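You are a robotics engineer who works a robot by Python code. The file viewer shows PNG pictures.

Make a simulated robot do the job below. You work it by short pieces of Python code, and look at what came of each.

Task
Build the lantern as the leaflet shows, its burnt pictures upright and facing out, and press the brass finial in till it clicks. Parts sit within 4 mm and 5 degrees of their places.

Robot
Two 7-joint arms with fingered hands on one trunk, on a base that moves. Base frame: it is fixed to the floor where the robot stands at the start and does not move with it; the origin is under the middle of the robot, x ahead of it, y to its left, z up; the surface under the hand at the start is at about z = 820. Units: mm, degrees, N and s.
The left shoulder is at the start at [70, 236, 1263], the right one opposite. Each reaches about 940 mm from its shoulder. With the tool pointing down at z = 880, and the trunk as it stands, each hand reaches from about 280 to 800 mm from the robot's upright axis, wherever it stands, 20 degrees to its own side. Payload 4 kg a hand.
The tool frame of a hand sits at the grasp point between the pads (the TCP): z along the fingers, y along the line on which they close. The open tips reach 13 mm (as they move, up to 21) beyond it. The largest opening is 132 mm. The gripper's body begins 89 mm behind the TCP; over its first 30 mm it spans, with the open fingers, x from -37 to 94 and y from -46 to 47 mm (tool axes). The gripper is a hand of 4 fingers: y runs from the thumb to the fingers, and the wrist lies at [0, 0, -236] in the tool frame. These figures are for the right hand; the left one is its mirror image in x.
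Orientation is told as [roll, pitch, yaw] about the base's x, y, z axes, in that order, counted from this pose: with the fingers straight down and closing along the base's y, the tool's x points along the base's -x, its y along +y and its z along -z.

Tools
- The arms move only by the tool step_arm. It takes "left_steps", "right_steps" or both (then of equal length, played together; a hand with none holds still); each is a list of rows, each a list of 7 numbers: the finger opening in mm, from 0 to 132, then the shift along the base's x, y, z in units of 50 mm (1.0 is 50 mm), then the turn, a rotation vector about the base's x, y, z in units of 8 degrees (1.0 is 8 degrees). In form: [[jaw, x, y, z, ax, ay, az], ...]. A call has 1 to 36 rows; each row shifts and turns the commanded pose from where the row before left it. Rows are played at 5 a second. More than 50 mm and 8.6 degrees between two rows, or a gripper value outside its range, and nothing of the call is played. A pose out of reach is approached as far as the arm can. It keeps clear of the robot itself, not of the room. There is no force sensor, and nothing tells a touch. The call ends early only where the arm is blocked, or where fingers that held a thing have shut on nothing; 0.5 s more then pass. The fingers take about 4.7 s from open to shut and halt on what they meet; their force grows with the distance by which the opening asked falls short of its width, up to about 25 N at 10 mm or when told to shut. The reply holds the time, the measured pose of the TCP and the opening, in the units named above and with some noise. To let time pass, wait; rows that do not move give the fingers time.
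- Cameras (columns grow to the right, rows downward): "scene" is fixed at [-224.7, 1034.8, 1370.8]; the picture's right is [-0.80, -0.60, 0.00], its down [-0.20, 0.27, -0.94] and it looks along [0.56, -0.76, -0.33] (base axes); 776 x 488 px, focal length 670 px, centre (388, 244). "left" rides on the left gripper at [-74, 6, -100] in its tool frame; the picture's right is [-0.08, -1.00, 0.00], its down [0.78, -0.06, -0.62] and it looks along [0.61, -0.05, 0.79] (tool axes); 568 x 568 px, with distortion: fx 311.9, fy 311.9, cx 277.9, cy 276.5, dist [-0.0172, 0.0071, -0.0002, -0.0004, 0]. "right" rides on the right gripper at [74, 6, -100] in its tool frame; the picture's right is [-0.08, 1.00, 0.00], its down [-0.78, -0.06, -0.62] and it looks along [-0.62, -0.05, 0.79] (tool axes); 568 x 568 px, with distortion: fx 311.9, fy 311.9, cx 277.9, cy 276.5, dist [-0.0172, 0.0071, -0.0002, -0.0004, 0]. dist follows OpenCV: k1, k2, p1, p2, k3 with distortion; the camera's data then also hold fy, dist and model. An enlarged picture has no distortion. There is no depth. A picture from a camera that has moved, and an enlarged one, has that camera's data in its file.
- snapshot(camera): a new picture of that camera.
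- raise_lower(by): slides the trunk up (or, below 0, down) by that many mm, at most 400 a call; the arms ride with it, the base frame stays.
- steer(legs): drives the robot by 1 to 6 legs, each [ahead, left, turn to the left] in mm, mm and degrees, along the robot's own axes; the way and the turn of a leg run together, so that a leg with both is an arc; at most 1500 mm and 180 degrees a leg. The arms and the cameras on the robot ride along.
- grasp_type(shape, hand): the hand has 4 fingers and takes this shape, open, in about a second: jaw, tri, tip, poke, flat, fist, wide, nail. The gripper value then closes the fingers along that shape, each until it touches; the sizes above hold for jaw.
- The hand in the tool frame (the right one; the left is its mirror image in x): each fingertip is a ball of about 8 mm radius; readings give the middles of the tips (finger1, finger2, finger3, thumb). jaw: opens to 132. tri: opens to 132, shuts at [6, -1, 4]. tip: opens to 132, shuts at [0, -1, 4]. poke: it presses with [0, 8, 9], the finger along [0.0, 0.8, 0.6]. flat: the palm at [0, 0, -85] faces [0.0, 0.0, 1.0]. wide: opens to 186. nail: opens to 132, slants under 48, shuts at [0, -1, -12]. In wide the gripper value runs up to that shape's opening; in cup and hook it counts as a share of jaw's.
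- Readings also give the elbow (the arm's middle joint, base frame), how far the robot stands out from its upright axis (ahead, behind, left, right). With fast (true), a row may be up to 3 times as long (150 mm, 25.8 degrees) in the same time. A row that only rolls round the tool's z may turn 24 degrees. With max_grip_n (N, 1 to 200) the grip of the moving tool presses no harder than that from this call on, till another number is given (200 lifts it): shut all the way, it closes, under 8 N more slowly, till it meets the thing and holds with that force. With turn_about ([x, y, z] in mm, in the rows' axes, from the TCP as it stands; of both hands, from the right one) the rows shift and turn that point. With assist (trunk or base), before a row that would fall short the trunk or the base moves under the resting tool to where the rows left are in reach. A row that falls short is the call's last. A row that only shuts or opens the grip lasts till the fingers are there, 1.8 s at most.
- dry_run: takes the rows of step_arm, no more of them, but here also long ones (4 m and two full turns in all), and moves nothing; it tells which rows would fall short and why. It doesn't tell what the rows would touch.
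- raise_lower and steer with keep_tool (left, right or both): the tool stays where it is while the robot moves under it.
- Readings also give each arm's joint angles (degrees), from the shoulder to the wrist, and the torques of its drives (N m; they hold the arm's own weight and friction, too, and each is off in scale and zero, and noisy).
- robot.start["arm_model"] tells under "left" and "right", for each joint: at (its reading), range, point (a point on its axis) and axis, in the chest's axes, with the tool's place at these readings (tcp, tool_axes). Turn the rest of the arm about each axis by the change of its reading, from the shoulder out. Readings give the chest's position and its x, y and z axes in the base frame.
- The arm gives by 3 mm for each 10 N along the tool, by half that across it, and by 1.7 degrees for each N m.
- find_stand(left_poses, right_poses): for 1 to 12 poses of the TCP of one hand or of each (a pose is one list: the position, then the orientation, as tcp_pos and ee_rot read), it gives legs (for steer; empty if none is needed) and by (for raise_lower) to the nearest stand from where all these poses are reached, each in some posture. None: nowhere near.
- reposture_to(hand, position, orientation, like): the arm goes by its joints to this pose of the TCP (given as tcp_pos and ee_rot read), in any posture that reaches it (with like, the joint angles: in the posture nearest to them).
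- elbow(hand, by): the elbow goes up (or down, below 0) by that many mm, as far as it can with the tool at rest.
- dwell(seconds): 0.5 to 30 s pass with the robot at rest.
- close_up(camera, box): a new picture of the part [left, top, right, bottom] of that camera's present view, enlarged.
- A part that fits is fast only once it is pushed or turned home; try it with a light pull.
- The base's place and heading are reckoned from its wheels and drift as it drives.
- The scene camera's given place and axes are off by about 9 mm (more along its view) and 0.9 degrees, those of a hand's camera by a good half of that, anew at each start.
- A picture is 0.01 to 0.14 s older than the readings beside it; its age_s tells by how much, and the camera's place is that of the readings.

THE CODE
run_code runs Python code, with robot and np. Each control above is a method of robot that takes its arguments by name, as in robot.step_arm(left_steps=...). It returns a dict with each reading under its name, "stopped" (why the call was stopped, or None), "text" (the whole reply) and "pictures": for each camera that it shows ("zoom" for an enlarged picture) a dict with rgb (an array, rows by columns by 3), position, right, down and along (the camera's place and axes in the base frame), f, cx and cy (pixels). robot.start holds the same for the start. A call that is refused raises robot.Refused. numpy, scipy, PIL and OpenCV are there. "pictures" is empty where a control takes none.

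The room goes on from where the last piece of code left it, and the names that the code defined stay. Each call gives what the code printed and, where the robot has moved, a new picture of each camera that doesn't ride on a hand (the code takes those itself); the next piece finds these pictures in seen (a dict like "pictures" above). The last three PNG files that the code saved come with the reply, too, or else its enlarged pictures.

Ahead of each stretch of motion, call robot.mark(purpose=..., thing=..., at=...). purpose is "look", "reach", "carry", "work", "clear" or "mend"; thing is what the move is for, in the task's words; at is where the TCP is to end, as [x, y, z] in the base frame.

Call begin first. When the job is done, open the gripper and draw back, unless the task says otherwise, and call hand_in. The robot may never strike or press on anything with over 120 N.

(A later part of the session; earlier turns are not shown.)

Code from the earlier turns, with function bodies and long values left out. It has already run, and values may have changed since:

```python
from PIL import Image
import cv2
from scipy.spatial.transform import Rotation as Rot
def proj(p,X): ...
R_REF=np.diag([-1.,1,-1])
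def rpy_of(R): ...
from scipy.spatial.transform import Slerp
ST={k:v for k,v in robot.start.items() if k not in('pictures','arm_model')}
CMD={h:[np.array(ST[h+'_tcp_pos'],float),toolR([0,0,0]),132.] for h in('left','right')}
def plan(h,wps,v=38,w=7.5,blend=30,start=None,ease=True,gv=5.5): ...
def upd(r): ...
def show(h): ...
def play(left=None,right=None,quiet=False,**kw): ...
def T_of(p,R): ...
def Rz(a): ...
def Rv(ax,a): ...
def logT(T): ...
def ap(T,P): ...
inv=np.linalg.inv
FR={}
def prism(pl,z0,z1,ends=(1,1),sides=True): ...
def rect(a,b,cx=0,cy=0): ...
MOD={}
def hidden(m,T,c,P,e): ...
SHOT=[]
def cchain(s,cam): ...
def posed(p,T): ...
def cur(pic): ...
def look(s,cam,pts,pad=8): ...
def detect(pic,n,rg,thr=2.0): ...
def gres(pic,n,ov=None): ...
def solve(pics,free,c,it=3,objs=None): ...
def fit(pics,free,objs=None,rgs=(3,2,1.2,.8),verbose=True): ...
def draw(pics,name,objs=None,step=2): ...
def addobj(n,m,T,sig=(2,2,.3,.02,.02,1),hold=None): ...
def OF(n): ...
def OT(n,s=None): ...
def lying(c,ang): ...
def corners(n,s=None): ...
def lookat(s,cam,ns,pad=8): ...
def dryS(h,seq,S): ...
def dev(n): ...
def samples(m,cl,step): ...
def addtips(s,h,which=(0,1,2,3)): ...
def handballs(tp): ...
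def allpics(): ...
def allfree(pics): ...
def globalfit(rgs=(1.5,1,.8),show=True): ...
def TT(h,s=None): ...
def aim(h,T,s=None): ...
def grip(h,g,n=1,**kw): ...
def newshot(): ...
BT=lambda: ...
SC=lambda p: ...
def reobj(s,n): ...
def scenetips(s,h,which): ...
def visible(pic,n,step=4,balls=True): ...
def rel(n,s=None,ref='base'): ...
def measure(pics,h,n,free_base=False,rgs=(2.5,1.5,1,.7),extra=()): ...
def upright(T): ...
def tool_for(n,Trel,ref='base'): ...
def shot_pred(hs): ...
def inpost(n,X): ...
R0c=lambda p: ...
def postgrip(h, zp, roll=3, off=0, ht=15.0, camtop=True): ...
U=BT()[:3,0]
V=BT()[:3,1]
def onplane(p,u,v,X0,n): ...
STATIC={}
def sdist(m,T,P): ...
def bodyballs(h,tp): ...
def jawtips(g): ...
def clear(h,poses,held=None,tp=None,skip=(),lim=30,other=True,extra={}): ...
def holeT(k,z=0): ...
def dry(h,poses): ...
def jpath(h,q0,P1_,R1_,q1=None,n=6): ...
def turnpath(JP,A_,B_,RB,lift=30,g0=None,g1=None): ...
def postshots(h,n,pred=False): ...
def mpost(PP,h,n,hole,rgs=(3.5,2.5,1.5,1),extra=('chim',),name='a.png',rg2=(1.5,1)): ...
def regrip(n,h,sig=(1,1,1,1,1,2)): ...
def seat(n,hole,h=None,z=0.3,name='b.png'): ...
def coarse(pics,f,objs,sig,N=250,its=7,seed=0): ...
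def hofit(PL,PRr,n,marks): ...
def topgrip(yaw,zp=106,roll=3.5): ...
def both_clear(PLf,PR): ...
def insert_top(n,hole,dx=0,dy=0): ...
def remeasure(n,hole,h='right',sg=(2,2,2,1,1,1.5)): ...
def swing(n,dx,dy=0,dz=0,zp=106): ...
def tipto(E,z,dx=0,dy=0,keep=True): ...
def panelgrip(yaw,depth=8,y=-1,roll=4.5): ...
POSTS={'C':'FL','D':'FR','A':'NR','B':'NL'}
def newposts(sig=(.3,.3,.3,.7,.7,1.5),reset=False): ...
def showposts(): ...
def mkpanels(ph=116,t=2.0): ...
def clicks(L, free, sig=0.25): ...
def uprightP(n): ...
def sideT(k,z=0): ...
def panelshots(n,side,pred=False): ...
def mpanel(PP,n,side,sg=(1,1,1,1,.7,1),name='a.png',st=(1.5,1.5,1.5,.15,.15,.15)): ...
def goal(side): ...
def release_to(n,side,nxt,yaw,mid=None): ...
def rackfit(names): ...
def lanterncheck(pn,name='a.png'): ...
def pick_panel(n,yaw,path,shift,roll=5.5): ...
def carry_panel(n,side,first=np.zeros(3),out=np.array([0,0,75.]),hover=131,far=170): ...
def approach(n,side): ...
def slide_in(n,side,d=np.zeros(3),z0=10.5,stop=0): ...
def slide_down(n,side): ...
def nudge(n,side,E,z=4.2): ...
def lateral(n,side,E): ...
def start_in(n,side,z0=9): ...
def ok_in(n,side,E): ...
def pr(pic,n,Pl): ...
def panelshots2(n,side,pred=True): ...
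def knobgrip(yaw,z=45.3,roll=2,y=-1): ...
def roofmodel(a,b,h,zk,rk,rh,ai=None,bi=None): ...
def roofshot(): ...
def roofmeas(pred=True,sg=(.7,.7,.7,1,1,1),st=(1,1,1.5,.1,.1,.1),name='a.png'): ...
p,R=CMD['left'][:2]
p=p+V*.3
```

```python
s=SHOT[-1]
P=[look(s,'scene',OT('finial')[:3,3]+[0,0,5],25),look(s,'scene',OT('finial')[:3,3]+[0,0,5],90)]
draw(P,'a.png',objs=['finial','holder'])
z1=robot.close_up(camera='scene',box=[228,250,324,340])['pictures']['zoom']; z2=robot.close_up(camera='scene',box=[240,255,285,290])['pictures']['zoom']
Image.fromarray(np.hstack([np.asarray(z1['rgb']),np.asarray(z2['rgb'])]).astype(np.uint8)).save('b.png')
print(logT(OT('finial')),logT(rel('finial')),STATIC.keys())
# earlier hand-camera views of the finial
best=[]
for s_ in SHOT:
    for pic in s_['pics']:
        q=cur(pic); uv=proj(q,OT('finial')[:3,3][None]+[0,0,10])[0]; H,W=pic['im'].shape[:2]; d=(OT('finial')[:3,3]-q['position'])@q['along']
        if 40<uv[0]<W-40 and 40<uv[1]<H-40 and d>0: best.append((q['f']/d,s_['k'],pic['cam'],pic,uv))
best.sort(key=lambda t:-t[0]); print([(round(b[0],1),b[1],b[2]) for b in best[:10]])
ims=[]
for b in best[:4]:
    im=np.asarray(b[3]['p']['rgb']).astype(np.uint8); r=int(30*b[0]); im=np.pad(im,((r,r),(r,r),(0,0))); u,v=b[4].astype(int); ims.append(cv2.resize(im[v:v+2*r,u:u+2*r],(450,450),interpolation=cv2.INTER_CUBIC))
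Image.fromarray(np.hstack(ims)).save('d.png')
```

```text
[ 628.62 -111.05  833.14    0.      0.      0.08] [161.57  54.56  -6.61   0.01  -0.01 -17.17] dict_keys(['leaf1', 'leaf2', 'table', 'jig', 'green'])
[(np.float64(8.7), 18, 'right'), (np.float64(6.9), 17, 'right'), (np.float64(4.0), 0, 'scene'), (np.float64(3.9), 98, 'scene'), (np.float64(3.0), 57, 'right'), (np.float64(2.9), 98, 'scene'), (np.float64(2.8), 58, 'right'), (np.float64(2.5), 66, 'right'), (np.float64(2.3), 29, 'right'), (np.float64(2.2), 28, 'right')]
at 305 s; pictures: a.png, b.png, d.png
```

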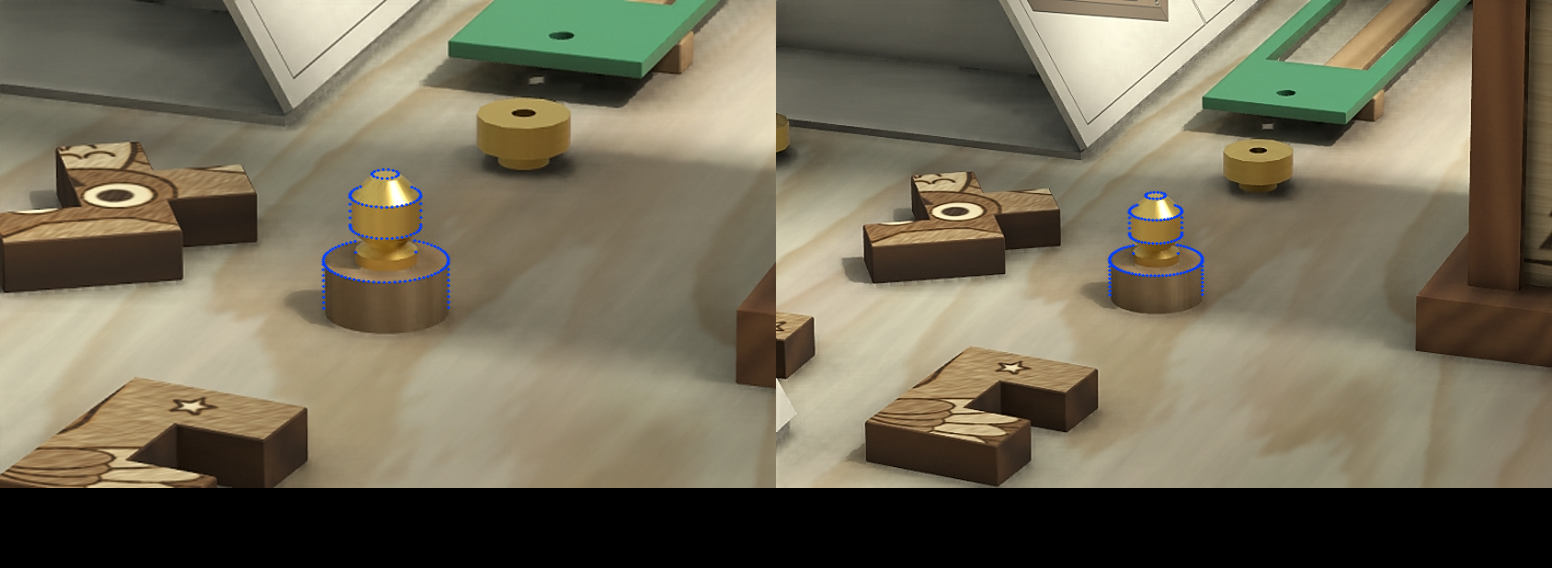

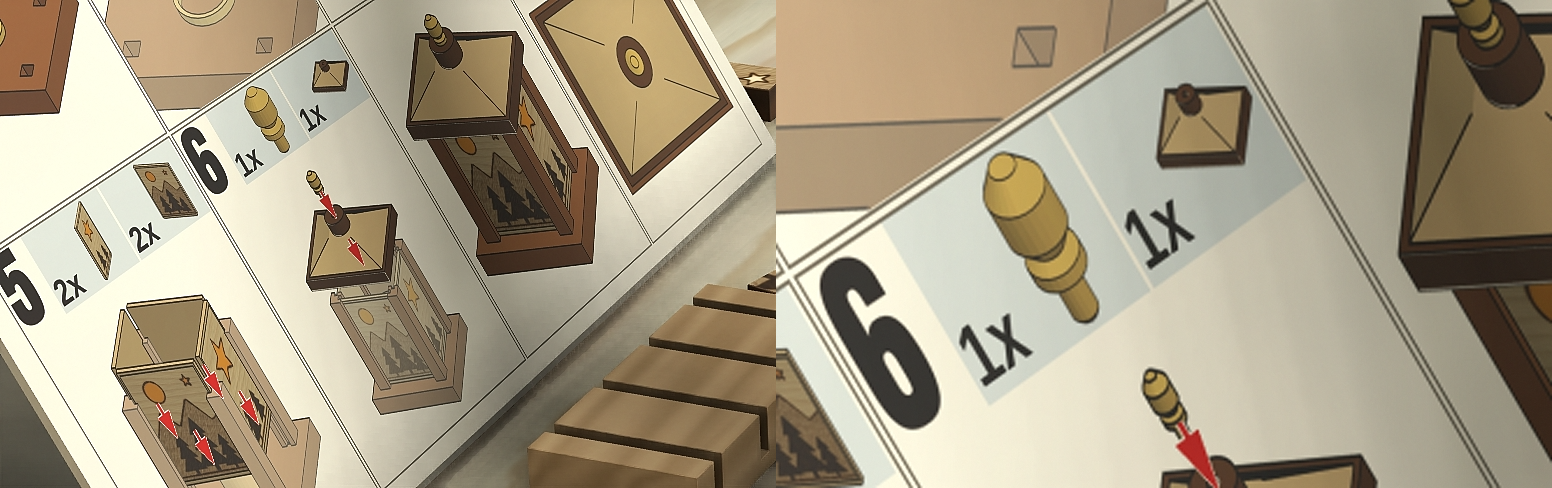

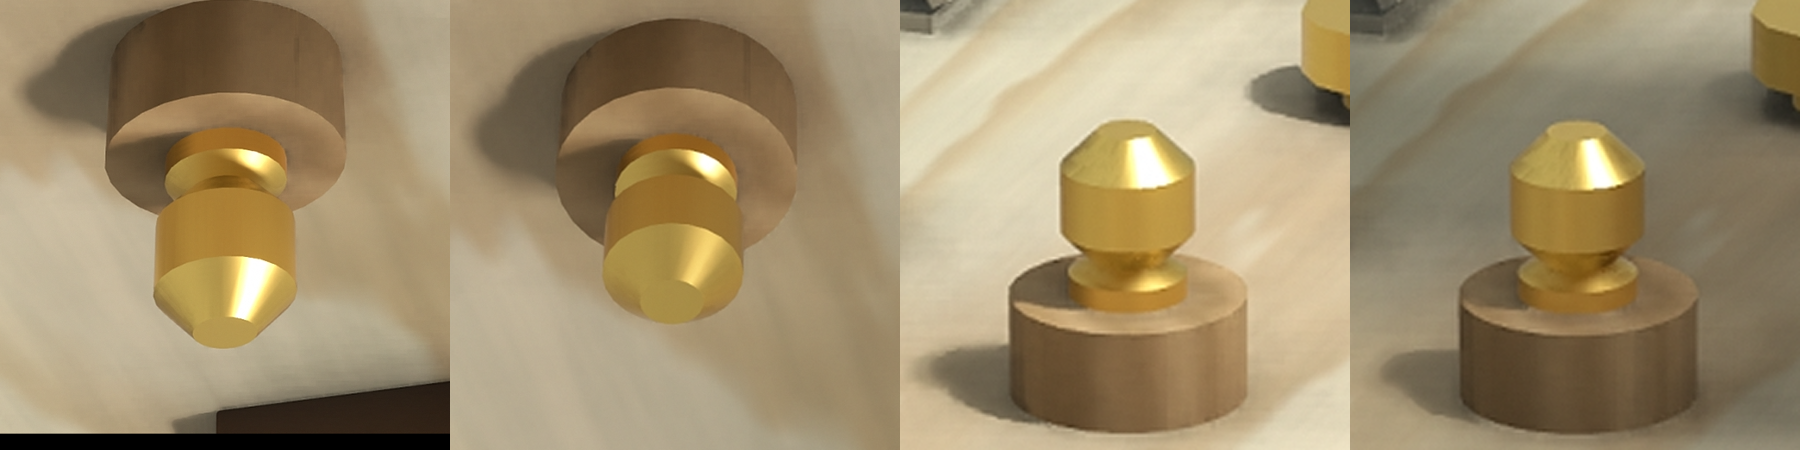

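```python
def tiptips(g): return [[-23,102,-11],[0,g/2+7.5,5],[23,102,-11],[0,-g/2-9.5,3.5]]
def fingrip(yaw,z=13.8,roll=2.7,y=-1.2):
    R=Rz(yaw)@R_REF@Rv([1,0,0],-roll); return T_of(np.array([0,0,z])-R@[0,y,4],R)
p,R=CMD['left'][:2]
TF=T_of(OT('finial')[:3,3],np.eye(3))@fingrip(70); pt=TF[:3,3]+[0,-4,27]
up=p+[0,0,34]
P1_=plan('left',[(up,None,44,12)],start=(p+[0,0,2],R,44))
P2=plan('left',[(np.r_[pt[:2],up[2]+5],TF[:3,:3],85,22),(pt+[0,0,25],None,40,16),(pt,None,30,10)],blend=45,start=(up,R,131))
clear('left',P2,tp=tiptips(100),lim=45); clear('left',P2[-1:]+[(TF[:3,3],TF[:3,:3],30)],tp=tiptips(30),lim=60); print(dry('left',P1_+P2+[(TF[:3,3],TF[:3,:3],30)]))
```

```text
clear 22 {('hand', 'roof'): (11.5, 16), ('hand', 'C'): (25.3, 21), ('hand', 'P3'): (39.6, 21), ('hand', 'P2'): (39.7, 20), ('hand', 'table'): (43.3, 21)}
clear 2 {('hand', 'base'): (27.2, 1), ('hand', 'roof'): (30.4, 0), ('hand', 'C'): (25.3, 0), ('hand', 'P2'): (39.7, 0), ('hand', 'P3'): (39.6, 0), ('hand', 'holder'): (5.8, 1), ('hand', 'finial'): (5.7, 1), ('hand', 'table'): (18.0, 1)}
every row is in reach
True
at 305 s; pictures: scene
```

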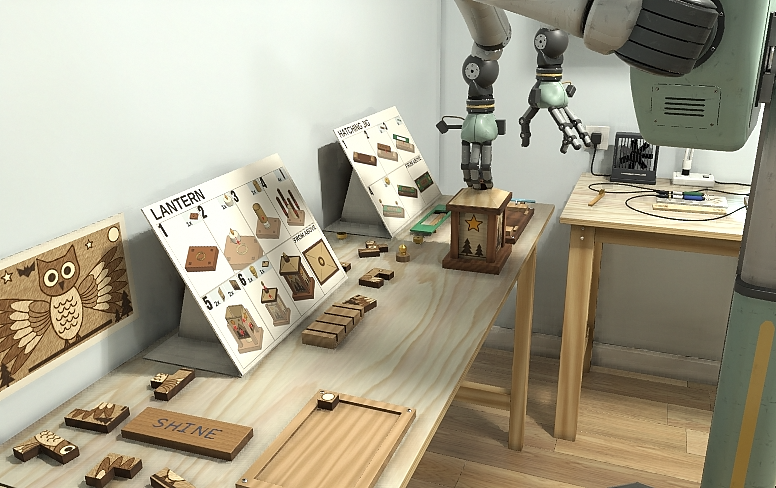

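```python
for yw in(-10,15,30,45):
    TF=T_of(OT('finial')[:3,3],np.eye(3))@fingrip(yw); pt=TF[:3,3]+[0,-4,27]
    P2=plan('left',[(np.r_[pt[:2],up[2]+5],TF[:3,:3],85,22),(pt+[0,0,25],None,40,16),(pt,None,30,10)],blend=45,start=(up,R,131))
    print(yw); clear('left',P2,tp=tiptips(100),lim=70); clear('left',P2[-1:]+[(TF[:3,3],TF[:3,:3],30)],tp=tiptips(30),lim=90)
```

```text
-10
clear 22 {('hand', 'roof'): (38.1, 0), ('hand', 'A'): (66.0, 0), ('hand', 'C'): (62.3, 1), ('hand', 'D'): (59.7, 2), ('hand', 'P1'): (63.0, 1), ('hand', 'P3'): (65.4, 0), ('hand', 'P2'): (63.6, 3), ('hand', 'finial'): (43.1, 21), ('hand', 'holder'): (48.4, 21), ('hand', 'table'): (43.3, 21), ('hand', 'base'): (69.4, 21)}
clear 2 {('hand', 'base'): (73.0, 1), ('hand', 'roof'): (51.0, 1), ('hand', 'C'): (61.1, 1), ('hand', 'P2'): (67.6, 1), ('hand', 'P3'): (75.4, 1), ('hand', 'holder'): (5.8, 1), ('hand', 'finial'): (5.7, 1), ('hand', 'leaf1'): (66.1, 1), ('hand', 'table'): (18.0, 1)}
15
clear 22 {('hand', 'roof'): (38.0, 0), ('hand', 'A'): (66.4, 0), ('hand', 'C'): (62.7, 1), ('hand', 'D'): (59.5, 2), ('hand', 'P1'): (62.9, 0), ('hand', 'P3'): (65.4, 0), ('hand', 'P2'): (63.1, 2), ('hand', 'finial'): (43.2, 21), ('hand', 'holder'): (48.4, 21), ('hand', 'table'): (43.3, 21)}
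clear 2 {('hand', 'roof'): (58.6, 1), ('hand', 'C'): (69.2, 1), ('hand', 'P2'): (75.3, 1), ('hand', 'P3'): (84.0, 1), ('hand', 'holder'): (5.8, 1), ('hand', 'finial'): (5.7, 1), ('hand', 'leaf1'): (70.5, 1), ('hand', 'table'): (18.0, 1), ('hand', 'base'): (87.8, 1)}
30
clear 22 {('hand', 'roof'): (38.0, 0), ('hand', 'A'): (66.7, 0), ('hand', 'C'): (62.9, 2), ('hand', 'D'): (59.5, 2), ('hand', 'P1'): (62.9, 1), ('hand', 'P3'): (65.4, 0), ('hand', 'P2'): (63.0, 2), ('hand', 'finial'): (43.5, 21), ('hand', 'holder'): (48.7, 21), ('hand', 'table'): (43.3, 21)}
clear 2 {('hand', 'base'): (81.2, 1), ('hand', 'roof'): (56.9, 1), ('hand', 'C'): (66.7, 1), ('hand', 'P2'): (75.0, 1), ('hand', 'P3'): (81.6, 1), ('hand', 'holder'): (5.8, 1), ('hand', 'finial'): (5.7, 1), ('hand', 'table'): (18.0, 1), ('hand', 'leaf1'): (88.5, 1)}
45
clear 22 {('hand', 'roof'): (37.9, 0), ('hand', 'A'): (66.9, 0), ('hand', 'C'): (59.5, 21), ('hand', 'D'): (59.4, 2), ('hand', 'P1'): (62.9, 1), ('hand', 'P3'): (65.4, 0), ('hand', 'P2'): (63.0, 2), ('hand', 'finial'): (44.1, 21), ('hand', 'holder'): (49.1, 21), ('hand', 'table'): (43.3, 21)}
clear 2 {('hand', 'base'): (60.7, 1), ('hand', 'roof'): (48.7, 0), ('hand', 'C'): (59.5, 0), ('hand', 'P2'): (71.5, 0), ('hand', 'P3'): (74.9, 0), ('hand', 'holder'): (5.8, 1), ('hand', 'finial'): (5.7, 1), ('hand', 'table'): (18.0, 1)}
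at 305 s; pictures: none, as the robot has not moved
```

```python
p,R=CMD['left'][:2]; Troof=OT('roof').copy()
robot.mark(purpose='clear',thing='roof',at=[float(x) for x in up])
play(left=[(p+[0,0,1.8],R,30)],quiet=True); grip('left',46)
addobj('roof','roof',Troof,(1,1,.5,.2,.2,.5)); newshot()
assert min(t[1] for t in ST['left_fingertips'][:3])>20 and ST['left_fingertips'][3][1]<-27
play(left=plan('left',[(up,None,60,12)]),quiet=True)
TF=T_of(OT('finial')[:3,3],np.eye(3))@fingrip(35); pt=TF[:3,3]+[0,-4,27]
robot.mark(purpose='reach',thing='finial',at=[float(x) for x in TF[:3,3]])
upd(robot.grasp_type(shape='tip',hand='left')); CMD['left'][2]=131.; show('left')
P2=plan('left',[(np.r_[pt[:2],up[2]+5],TF[:3,:3],85,22),(pt+[0,0,25],None,40,16),(pt,None,30,10)],blend=45)
clear('left',P2,tp=tiptips(100),lim=45)
play(left=P2)
addobj('finial','finial',FR[OF('finial')]['T'],(1,1,.7,1,1,.01)); addobj('holder','holder',FR[OF('holder')]['T'],(1,1,.7,.05,.05,.01))
s=newshot(); Lk=f"left{s['k']}"
Q=[look(s,'left',OT('finial')[:3,3]+[0,0,5],28),lookat(s,'left',['base',*POSTS],3),look(s,'scene',OT('finial')[:3,3]+[0,0,15],25)]
print(coarse(Q[:2],Lk,['finial','holder','base',*POSTS],(1.5,1.5,1.5,.15,.15,.15)))
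fit(Q,[Lk,OF('finial'),OF('holder')],objs=['finial','holder','base',*POSTS],rgs=(1.2,.8,.6)); print(dev(Lk),logT(OT('finial')),logT(OT('holder')))
draw(Q,'b.png',objs=['finial','holder','base'])
```

```text
left t 306.5 tcp [490.7, -213.0, 1002.3] rot [2.0, 2.4, 15.0] gap 51.0 | cmd [ 491.21 -216.58  999.74] [ 2.16  2.54 14.82] 46
  tips [[-23.1, 31.3, 4.4], [0.7, 35.5, 5.1], [22.4, 31.2, 6.1], [0.8, -35.8, 3.4]]
  q [108.3, -3.5, -116.2, 90.5, -64.0, 20.6, -77.3] tau [22.59, 2.51, 5.58, -4.05, -0.19, -0.15, 0.22] elb [399.2, 27.0, 1426.8] chest [20.9, -199.8, 1333.1]
left t 308.8 tcp [490.1, -210.3, 1034.2] rot [2.0, 2.4, 15.0] gap 130.4 | cmd [ 491.21 -216.58 1031.94] [ 2.16  2.54 14.82] 131.0
  tips [[-22.9, 99.4, -9.2], [0.7, 73.3, 5.1], [22.9, 97.6, -8.1], [-0.2, -72.3, 4.8]]
  q [111.5, -2.4, -114.0, 91.6, -66.0, 23.4, -77.3] tau [22.02, 2.39, 5.62, -4.63, -0.26, -0.12, 0.15] elb [391.1, 28.8, 1448.7] chest [20.8, -199.8, 1333.1]
clear 22 {('hand', 'roof'): (38.0, 0), ('hand', 'finial'): (43.7, 21), ('hand', 'table'): (43.3, 21)}
left t 313.7 tcp [626.8, -109.6, 880.9] rot [2.6, 0.1, 34.9] gap 31.5 | cmd [ 628.04 -114.22  877.99] [ 2.7  0.  35. ] 30.0
  tips [[-22.8, 100.3, -10.1], [-0.1, 20.6, 4.4], [22.3, 99.2, -8.7], [-0.7, -25.8, 3.4]]
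  q [91.0, -5.1, -129.3, 53.8, -59.7, 23.0, -86.7] tau [27.17, 0.29, 3.68, -4.58, -0.16, -0.28, 0.2] elb [409.1, 22.8, 1321.1] chest [21.3, -199.6, 1333.3]
0.74
  left 100 {'finial': (46, 0.04), 'holder': (34, 0.06)}
  left 100 {'base': (62, 0.2), 'C': (26, 0.42), 'D': (17, 0.08)}
  scene 100 {'finial': (50, 0.22), 'holder': (39, 0.06), 'base': (18, 0.14)}
[-1.5   0.35 -0.12 -0.02 -0.07 -0.06] [ 628.57 -111.25  832.8     0.07   -0.14    0.08] [ 628.58 -111.24  819.68    0.      0.      0.08]
at 314 s; pictures: scene, b.png
```

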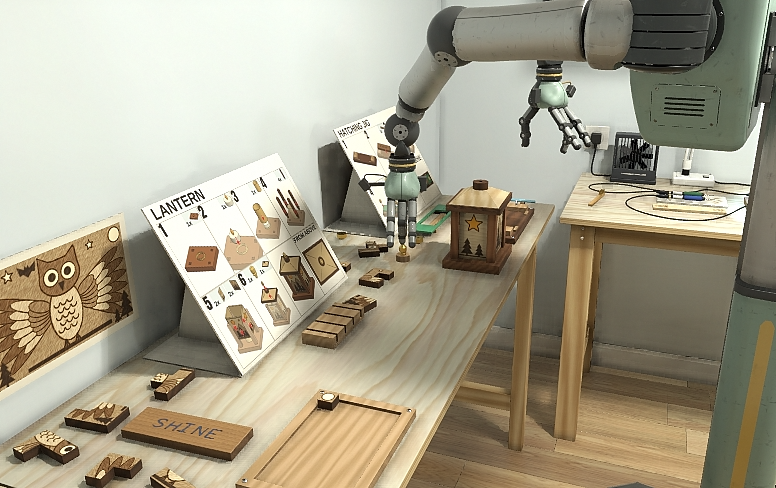

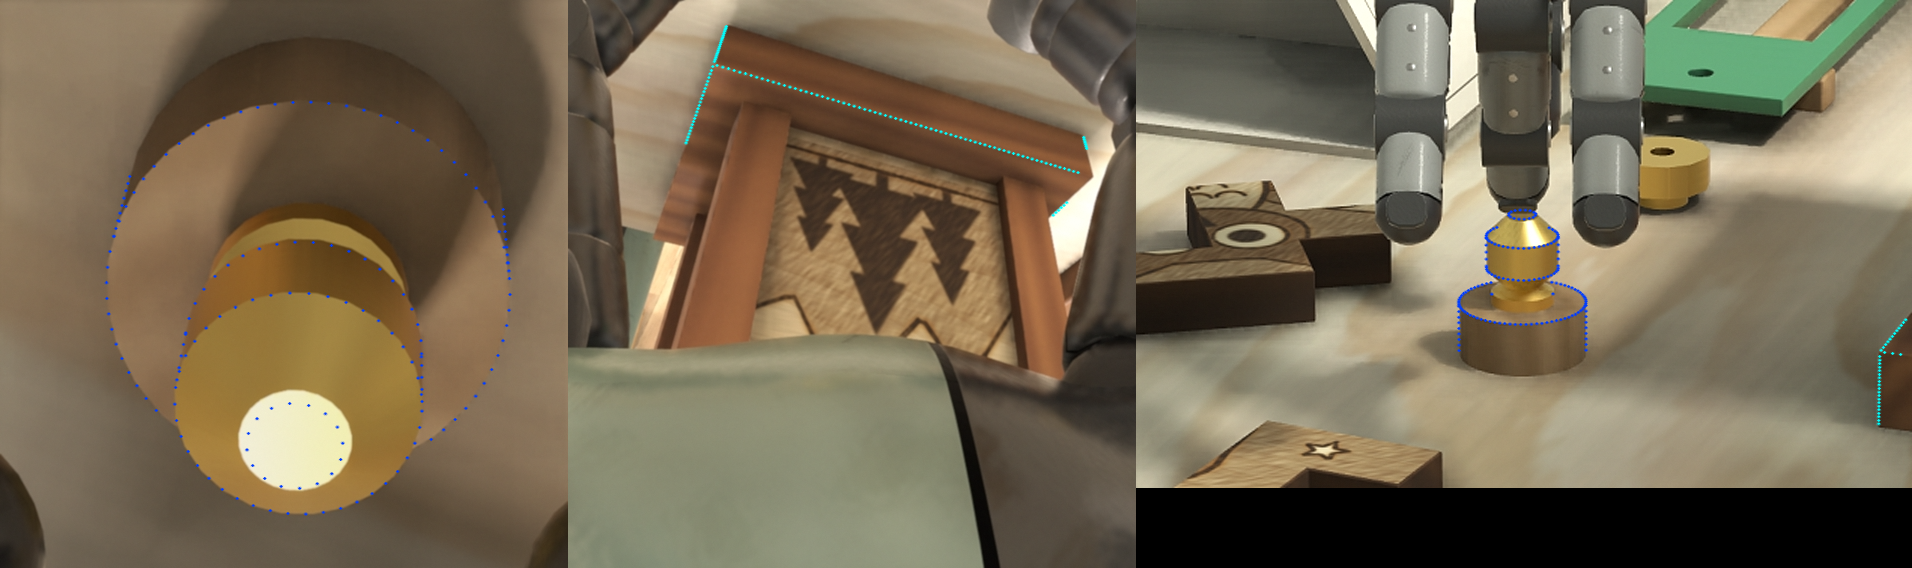

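```python
def finmodel(z1=9.1,z2=17.6,zt=22.5,rt=4.,rc=8.,zc=2.5,pin=12.,rp=4.):
    return dict(E=[],C=[(9,z2),(9,z1),(rt,zt),(rc,zc),(rc,0)],S=[(9,z1+.5,z2-.5),(rc,.3,zc-.3),(rp,-pin+1.5,-1)],box=[],cyl=[(9,z1,z2),(rc,0,zc),(3.9,-pin,zt),(6.3,z2,z2+2.5),(6,6.5,z1),(6,zc,zc+1)])
MOD['finial']=finmodel()
addobj('finial','finial',T_of(OT('holder')[:3,3]+[0,0,14],np.eye(3)),(1,1,.1,.5,.5,.01))
s=SHOT[-1]; s['obj']['finial']=('finial',[OF('finial')]) if isinstance(s['obj']['finial'][1],list) else ('finial',(OF('finial'),))
fit(Q,[Lk,OF('finial')],objs=['finial','holder','base',*POSTS],rgs=(.7,.5)); print(dev(Lk),logT(OT('finial')))
for q in (Q[0],Q[2]):
    G=q['G']['finial']; r=gres(q,'finial'); 
    for z in np.unique(G['P'][:,2].round(1)):
        m=abs(G['P'][:,2]-z)<.06
        if m.sum()>3: print(q['cam'],z,r[m].round(2))
draw([Q[0],Q[2]],'b.png',objs=['finial','holder'],step=1)
```

```text
left 100 {'finial': (62, 0.03), 'holder': (34, 0.06)}
  left 100 {'base': (60, 0.2), 'C': (26, 0.38), 'D': (17, 0.08)}
  scene 100 {'finial': (68, 0.22), 'holder': (40, 0.06), 'base': (18, 0.14)}
[-1.48  0.29 -0.13 -0.05 -0.08 -0.04] [ 628.57 -111.32  833.74    0.02    0.01   -0.  ]
left 2.5 [-0.01  0.01  0.02 -0.02  0.    0.01 -0.1   0.04]
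left 9.1 [-0.16 -0.22 -0.21 -0.2  -0.17 -0.11 -0.09 -0.02 -0.05  0.03 -0.22]
left 17.6 [-0.03 -0.05 -0.04 -0.01 -0.   -0.01 -0.03 -0.06 -0.05 -0.02  0.    0.01  0.01  0.01 -0.01 -0.01  0.03  0.06  0.09  0.04  0.02]
left 22.5 [ 0.02  0.03 -0.01  0.   -0.03 -0.04 -0.07 -0.07 -0.08 -0.07 -0.08 -0.03 -0.04  0.   -0.    0.03]
scene 2.5 [-0.3  -0.09  0.18  0.36  0.35  0.57  0.51  0.46  0.37  0.36  0.34  0.02 -0.3  -0.38  0.22]
scene 9.1 [ 0.11  0.04 -0.22 -0.1  -0.21 -0.19 -0.16 -0.2  -0.61 -0.13  0.03]
scene 17.6 [-0.43 -0.06  0.11 -0.35  0.25  0.24  0.25  0.26  0.2   0.15  0.23  0.3  -0.2   0.07 -0.13 -0.55]
scene 22.5 [-0.62 -0.19  0.43  0.42  0.39  0.35  0.38  0.48  0.39  0.36 -0.17 -0.21  0.11  0.36  0.43  0.18]
at 314 s; pictures: b.png
```

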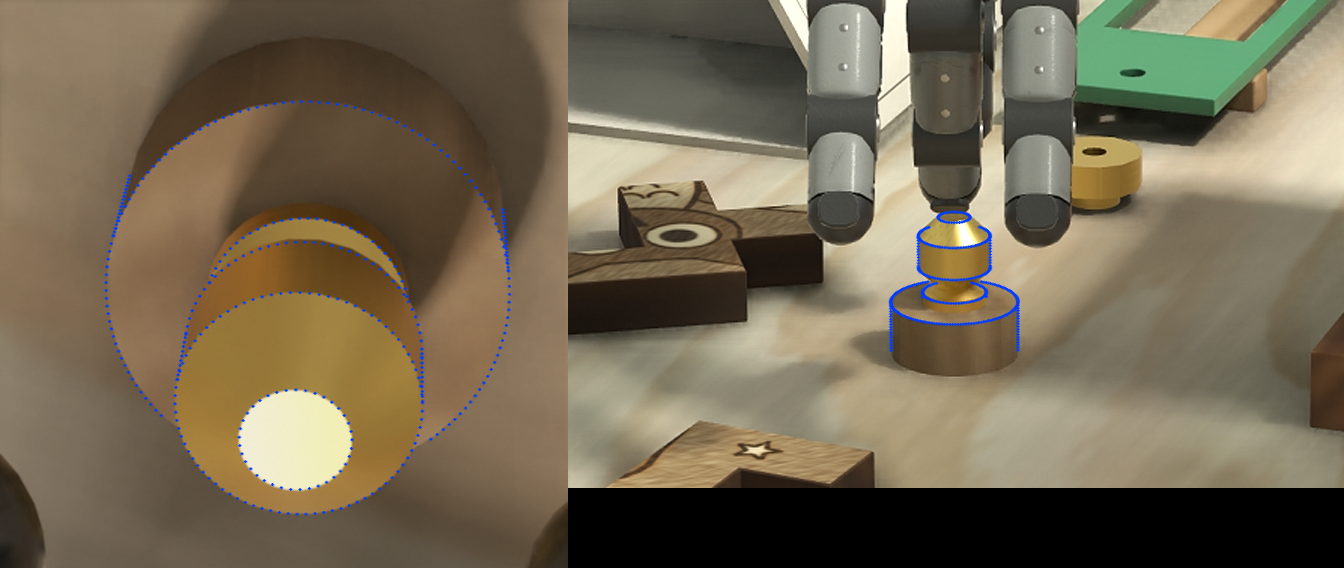

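```python
TF=T_of(OT('finial')[:3,3],np.eye(3))@fingrip(35,13.2,2.7,-1.8); p,R=aim('left',TF); print(p-CMD['left'][0])
play(left=plan('left',[(p+[0,0,12],R,30,8),(p,R,30,5)],blend=2))
s=shot_pred(['left']); Lk=f"left{s['k']}"
Q=[look(s,'left',OT('finial')[:3,3]+[0,0,8],28),lookat(s,'left',['base',*POSTS],3),look(s,'scene',OT('finial')[:3,3]+[0,0,15],25)]
print(coarse(Q[:2],Lk,['finial','holder','base'],(1,1,1,.1,.1,.1)))
fit(Q[:2],[Lk],objs=['finial','holder','base'],rgs=(1.2,.8,.6)); print(dev(Lk))
print('tips in finial',(ap(inv(T_of(OT('finial')[:3,3],Rz(35)))@TT('left'),ST['left_fingertips'])).round(1).tolist())
draw(Q,'b.png',objs=['finial','holder','base'])
```

```text
[ -0.51  -0.48 -29.01]
left t 315.5 tcp [627.4, -109.5, 851.3] rot [2.6, 0.1, 35.3] gap 31.7 | cmd [ 627.53 -114.7   848.97] [ 2.63  0.04 35.28] 30.0
  tips [[-22.8, 100.3, -10.1], [0.1, 23.0, 5.2], [23.4, 103.0, -11.8], [-0.6, -24.6, 2.6]]
  q [85.5, -6.3, -126.5, 47.0, -61.8, 20.0, -91.1] tau [26.22, -0.28, 3.53, -4.16, -0.18, -0.28, 0.24] elb [407.0, 10.4, 1288.7] chest [21.3, -199.5, 1333.0]
0.82
  left 101 {'finial': (66, 0.04), 'holder': (33, 0.08)}
  left 101 {'finial': (29, 0.09), 'base': (42, 0.08)}
[-1.44  0.32 -0.17 -0.06 -0.06  0.09]
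tips in finial [[22.9, 100.5, 32.6], [0.2, 24.0, 13.5], [-23.3, 103.0, 34.4], [1.0, -23.7, 13.7]]
at 315 s; pictures: scene, b.png
```

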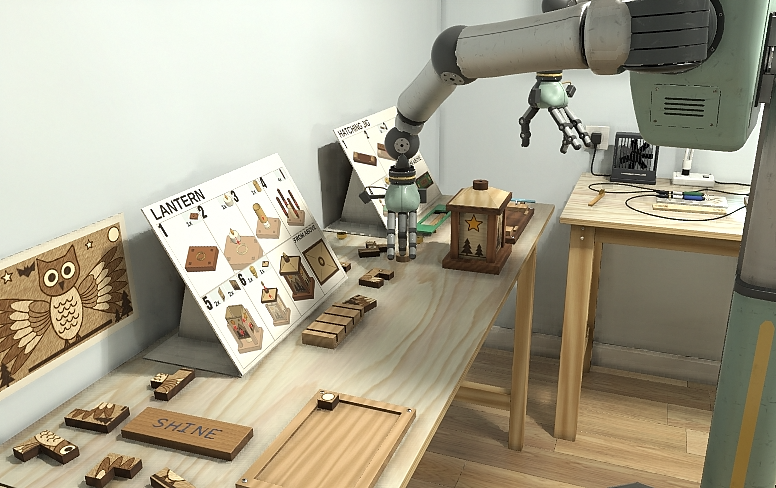

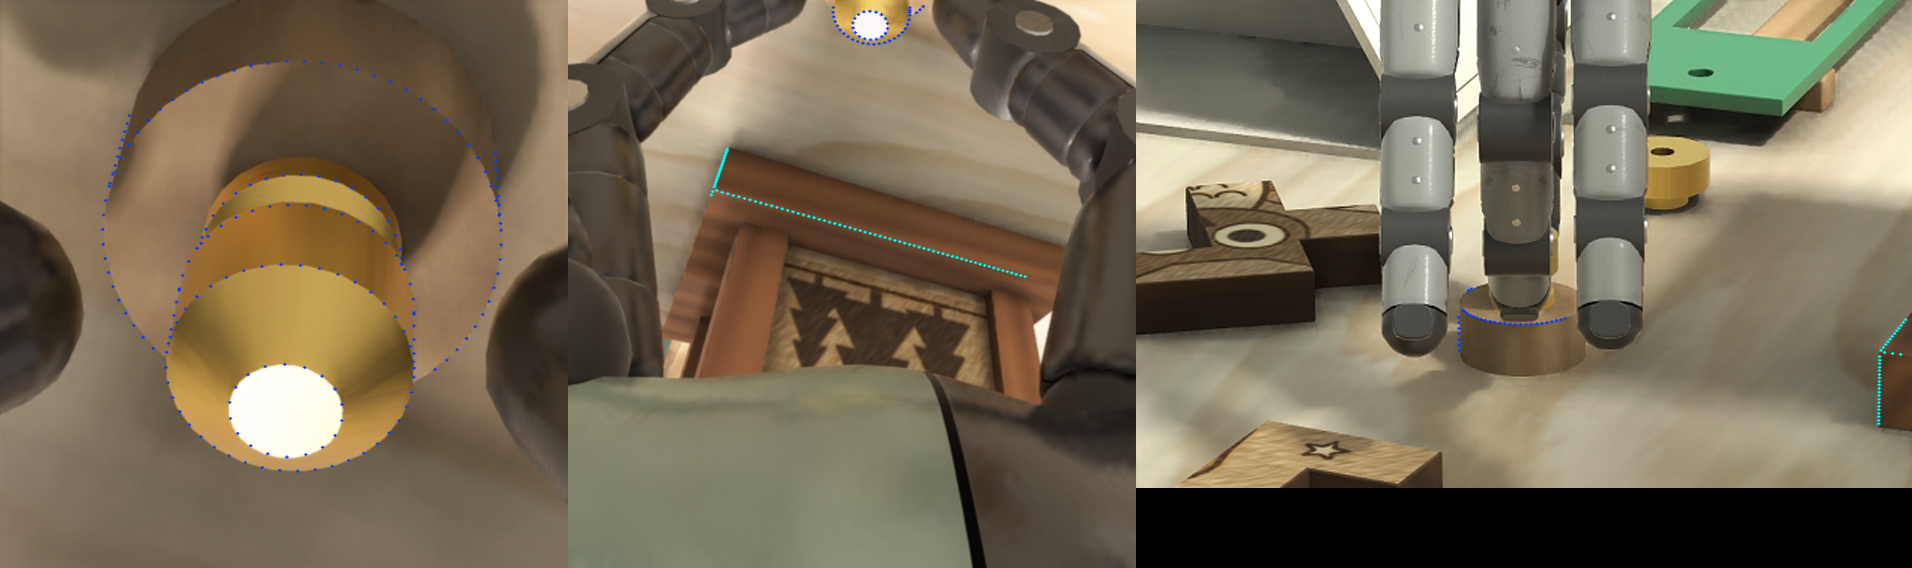

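```python
Tf0=OT('finial').copy()
grip('left',0,max_grip_n=7)
addobj('finial','finial',inv(TT('left'))@Tf0,(1.5,1.5,1.5,3,3,.01),'left'); s=shot_pred(['left']); Lk=f"left{s['k']}"
Q=[look(s,'left',OT('finial')[:3,3]+[0,0,8],28),lookat(s,'left',['base',*POSTS],3),look(s,'scene',OT('finial')[:3,3]+[0,0,15],25)]
print(coarse(Q[:1],OF('finial'),['finial'],(.7,.7,.7,1,1,.01)))
fit(Q[:2],[Lk,OF('finial')],objs=['finial','holder','base'],rgs=(1,.7,.5)); print(dev(Lk),dev(OF('finial')),logT(OT('finial')))
print('tips in finial',(ap(T_of([0,0,0],Rz(-35))@inv(FR[OF('finial')]['T']),ST['left_fingertips'])).round(1).tolist())
draw(Q,'b.png',objs=['finial','holder','base'])
```

```text
left t 317.2 tcp [627.4, -109.5, 851.1] rot [2.6, 0.1, 35.3] gap 15.9 | cmd [ 627.53 -114.7   848.97] [ 2.63  0.04 35.28] 0
  tips [[-23.3, 90.8, -2.5], [-0.3, 14.4, 4.4], [23.4, 95.3, -6.7], [0.3, -16.5, 3.1]]
  q [85.5, -6.3, -126.5, 47.1, -61.8, 19.9, -91.1] tau [26.8, -0.81, 3.26, -4.43, -0.27, -0.22, 0.18] elb [407.0, 10.4, 1288.7] chest [21.4, -199.5, 1332.9]
0.96
  left 102 {'finial': (50, 0.04), 'holder': (22, 0.07)}
  left 102 {'finial': (23, 0.09), 'base': (41, 0.1)}
[-1.37  0.53 -0.02 -0.03 -0.03  0.04] [ 0.23  0.26  0.64 -0.12 -0.21 -0.  ] [ 628.61 -110.86  834.05   -0.14   -0.19    0.07]
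tips in finial [[23.1, 91.2, 24.2], [0.3, 15.2, 13.3], [-23.6, 95.4, 28.7], [-0.2, -15.7, 13.0]]
at 317 s; pictures: scene, b.png
```

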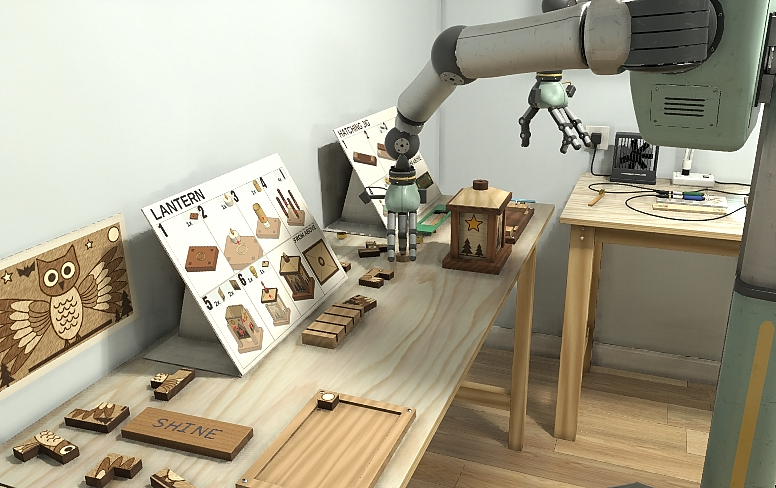

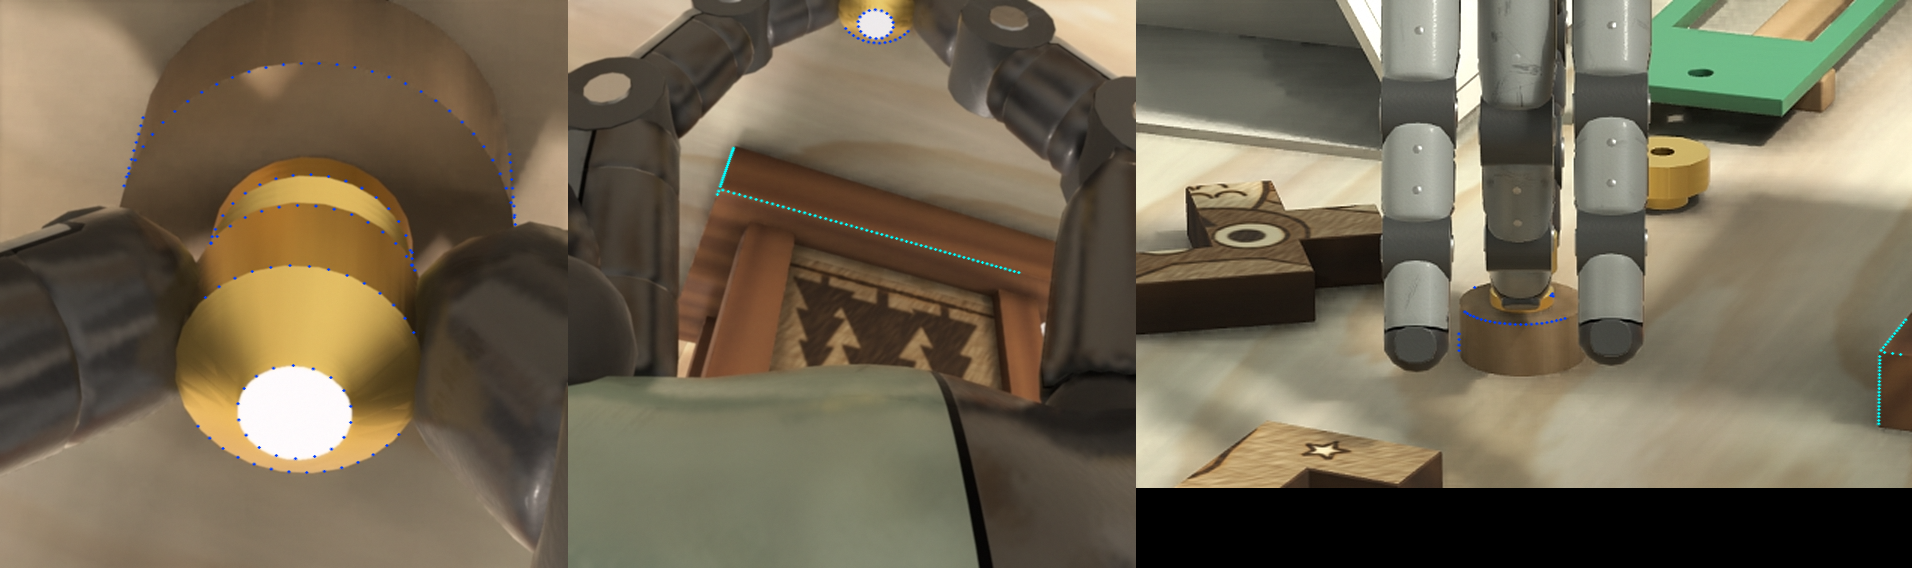

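```python
KN=ap(OT('roof'),[0,0,51.7]); print(KN)
robot.mark(purpose='carry',thing='finial',at=[float(x) for x in KN+[0,0,18]])
p,R=CMD['left'][:2]
play(left=[(p+[0,0,z],R,0) for z in(1.5,4,8,13,18,22)])
regrip('finial','left',(1.5,1.5,1.5,5,5,.01)); s=shot_pred(['left']); Lk=f"left{s['k']}"
Q=[look(s,'left',OT('finial')[:3,3]+[0,0,3],30),lookat(s,'left',['base',*POSTS],3),look(s,'scene',OT('finial')[:3,3]+[0,0,0],25)]
print(coarse(Q[:1],OF('finial'),['finial'],(.7,.7,.7,2,2,.01)))
fit(Q,[Lk,OF('finial')],objs=['finial','holder','base'],rgs=(1,.7,.5)); print(dev(Lk),dev(OF('finial')),logT(OT('finial')))
print('tips in finial',(ap(T_of([0,0,0],Rz(-35))@inv(FR[OF('finial')]['T']),ST['left_fingertips'])).round(1).tolist())
draw([Q[0],Q[2]],'b.png',objs=['finial','holder','base'])
```

```text
[ 491.18 -211.42 1003.17]
left t 318.9 tcp [625.6, -108.6, 873.6] rot [2.6, 0.1, 35.2] gap 15.4 | cmd [ 627.53 -114.7   870.97] [ 2.63  0.04 35.28] 0
  tips [[-23.4, 77.5, 4.0], [-0.3, 14.4, 4.4], [22.5, 82.1, 1.8], [0.3, -16.5, 3.1]]
  q [88.4, -4.5, -124.6, 51.3, -63.4, 19.3, -90.0] tau [26.37, -0.53, 3.47, -4.89, -0.31, -0.09, 0.14] elb [405.6, 27.1, 1305.1] chest [21.3, -199.4, 1332.9]
0.92
  left 103 {'finial': (59, 0.05), 'holder': (32, 0.07)}
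  left 103 {'base': (51, 0.1)}
  scene 103 {'finial': (18, 0.14), 'holder': (45, 0.05), 'base': (18, 0.13)}
[-0.85  0.24  0.28 -0.05 -0.08  0.06] [-0.22  0.09 -0.37  0.06  0.08  0.  ] [ 627.34 -110.59  856.8    -0.09   -0.24    0.05]
tips in finial [[23.4, 78.1, 17.2], [0.4, 15.0, 13.6], [-22.5, 82.5, 19.7], [-0.1, -15.9, 13.3]]
at 319 s; pictures: scene, b.png
```

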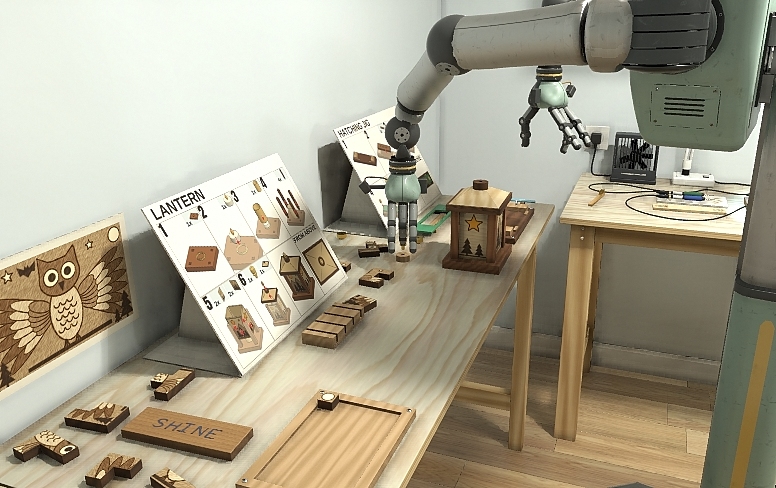

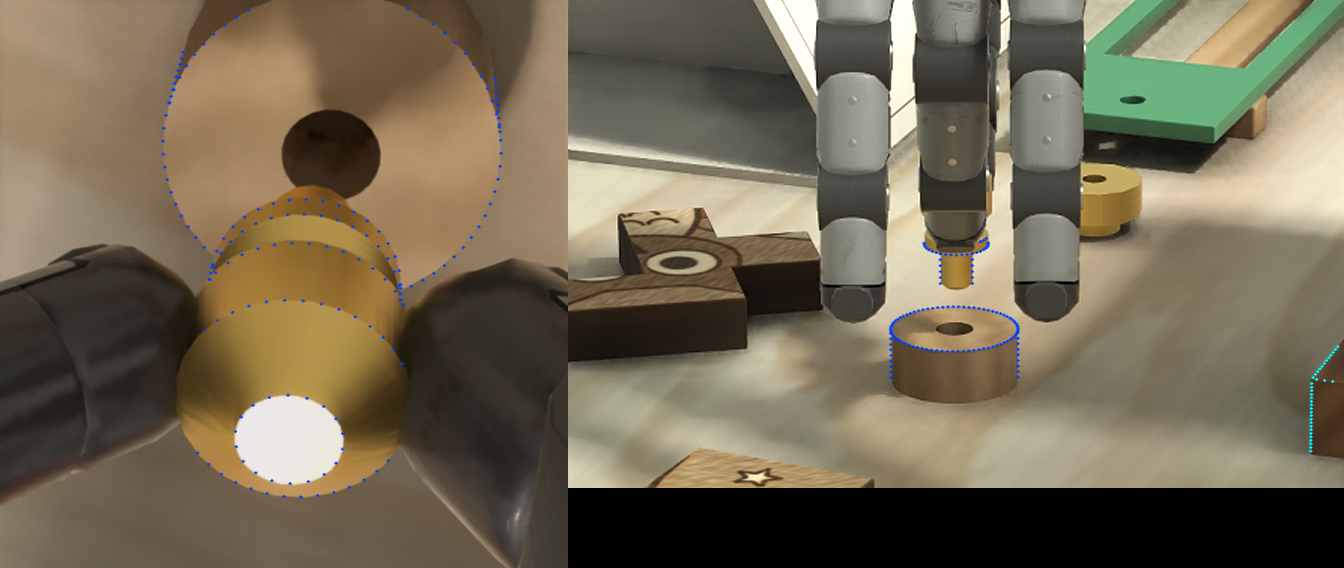

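```python
p,R=CMD['left'][:2]
Th=T_of(KN+[0,0,19],Rz(35))@inv(FR[OF('finial')]['T']); print(Th[:3,3],rpy_of(Th[:3,:3])); pt=Th[:3,3]-[1,4.5,2.3]
Rm=Slerp([0,1],Rot.from_matrix([R,Th[:3,:3]]))
P2=plan('left',[(np.r_[(p+(pt-p)*.1)[:2],pt[2]+14],Rm(.2).as_matrix(),None,28),(pt+[0,0,14],Th[:3,:3],None,24),(pt,None,None,8)],blend=50)
clear('left',P2,held='finial',lim=50); assert dry('left',P2+plan('left',[(pt-[0,0,22],None,None)],start=P2[-1]))
play(left=P2)
MOD['finial']=finmodel(rp=3.9)
def finmeas(pred=True,sg=(.5,.5,.5,2,2,.01),st=(1,1,1,.1,.1,.1),name='a.png',held=True):
    if held: regrip('finial','left',(2,2,2,5,5,.01))
    else: addobj('finial','finial',FR[OF('finial')]['T'],(1,1,3,3,3,.01))
    addobj('roof','roof',FR[OF('roof')]['T'],(.7,.7,.5,.2,.2,.5)); newposts(); s=shot_pred(['left','right'] if pred else ['right']); Lk=f"left{s['k']}"; Rk=f"right{s['k']}"; M=['base','roof']
    c=(ap(OT('roof'),[0,0,51.7])+ap(OT('finial'),[0,0,10]))/2
    P=[look(s,'left',c,27),look(s,'scene',c,25),look(s,'right',c,28),lookat(s,'left',M,5),lookat(s,'scene',['roof'],8),lookat(s,'right',M,5)]
    a=coarse([P[5]],Rk,M,(1,1,1,.1,.1,.1)); b=coarse([P[0],P[3]],Lk,M,st)
    fit(P,[Lk,Rk,OF('roof')],objs=M,rgs=(1.2,.8,.6),verbose=False)
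    c=coarse(P[:3],OF('finial'),['finial'],sg)
    fit(P,[Lk,Rk,OF('roof'),OF('finial')],objs=M+['finial'],rgs=(.8,.6,.5),verbose=False)
    print(a,b,c,[(p['cam'][0],{n:(len(p['G'][n]['P']),round(float(np.median(abs(gres(p,n)))),2)) for n in('finial','roof') if n in p['G']}) for p in P])
    K=OT('roof')@T_of([0,0,51.7],np.eye(3)); E=inv(K)@OT('finial')
    print('grip',dev(OF('finial')),'tool',dev(Lk),'roof',logT(rel('roof')))
    print('finial on knob: origin',E[:3,3],'tip',ap(E,[0,0,-12]),'lean',np.degrees(E[:2,2]),'tips',ap(inv(OT('finial'))@TT('left'),ST['left_fingertips'])[[1,3]].round(1).tolist())
    if name: draw(P[:3],name,objs=['finial','roof'])
    return P,E
PP,E=finmeas(False,st=(2,2,2,.15,.15,.15))
```

```text
[ 490.84 -211.12 1039.46] [ 2.93  0.08 70.13]
clear 17 {('hand', 'holder'): (34.3, 0), ('hand', 'table'): (48.2, 0), ('held', 'holder'): (18.9, 0), ('held', 'table'): (32.8, 0), ('hand', 'roof'): (21.5, 16), ('held', 'roof'): (6.2, 16)}
every row is in reach
left t 322.6 tcp [488.8, -209.5, 1039.3] rot [2.7, -0.1, 70.0] gap 15.4 | cmd [ 489.84 -215.62 1037.16] [ 2.93  0.08 70.13] 0.0
  tips [[-23.4, 77.5, 4.0], [-0.3, 14.4, 4.4], [22.5, 82.1, 1.8], [0.3, -16.5, 3.1]]
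  q [109.1, -0.6, -109.7, 92.1, -70.4, 20.6, -23.6] tau [22.68, 2.67, 6.16, -3.82, -0.1, -0.18, 0.18] elb [395.2, 44.0, 1437.1] chest [20.8, -200.3, 1332.1]
0.8 0.91 0.85 [('l', {'finial': (59, 0.09), 'roof': (49, 0.04)}), ('s', {'finial': (56, 0.09), 'roof': (177, 0.08)}), ('r', {'finial': (54, 0.2), 'roof': (80, 0.11)}), ('l', {'finial': (59, 0.1), 'roof': (228, 0.15)}), ('s', {'finial': (26, 0.2), 'roof': (343, 0.13)}), ('r', {'roof': (344, 0.13)})]
grip [ 0.05  0.09  0.14 -0.09  0.26  0.  ] tool [-0.04 -1.24  0.62  0.06 -0.07 -0.18] roof [  0.26   0.18 111.59  -0.05   0.03   0.37]
finial on knob: origin [ 0.1   0.33 18.87] tip [0.12 0.3  6.87] lean [-0.12  0.17] tips [[-8.4, 12.5, 13.5], [8.9, -13.2, 13.2]]
at 323 s; pictures: scene, a.png
```

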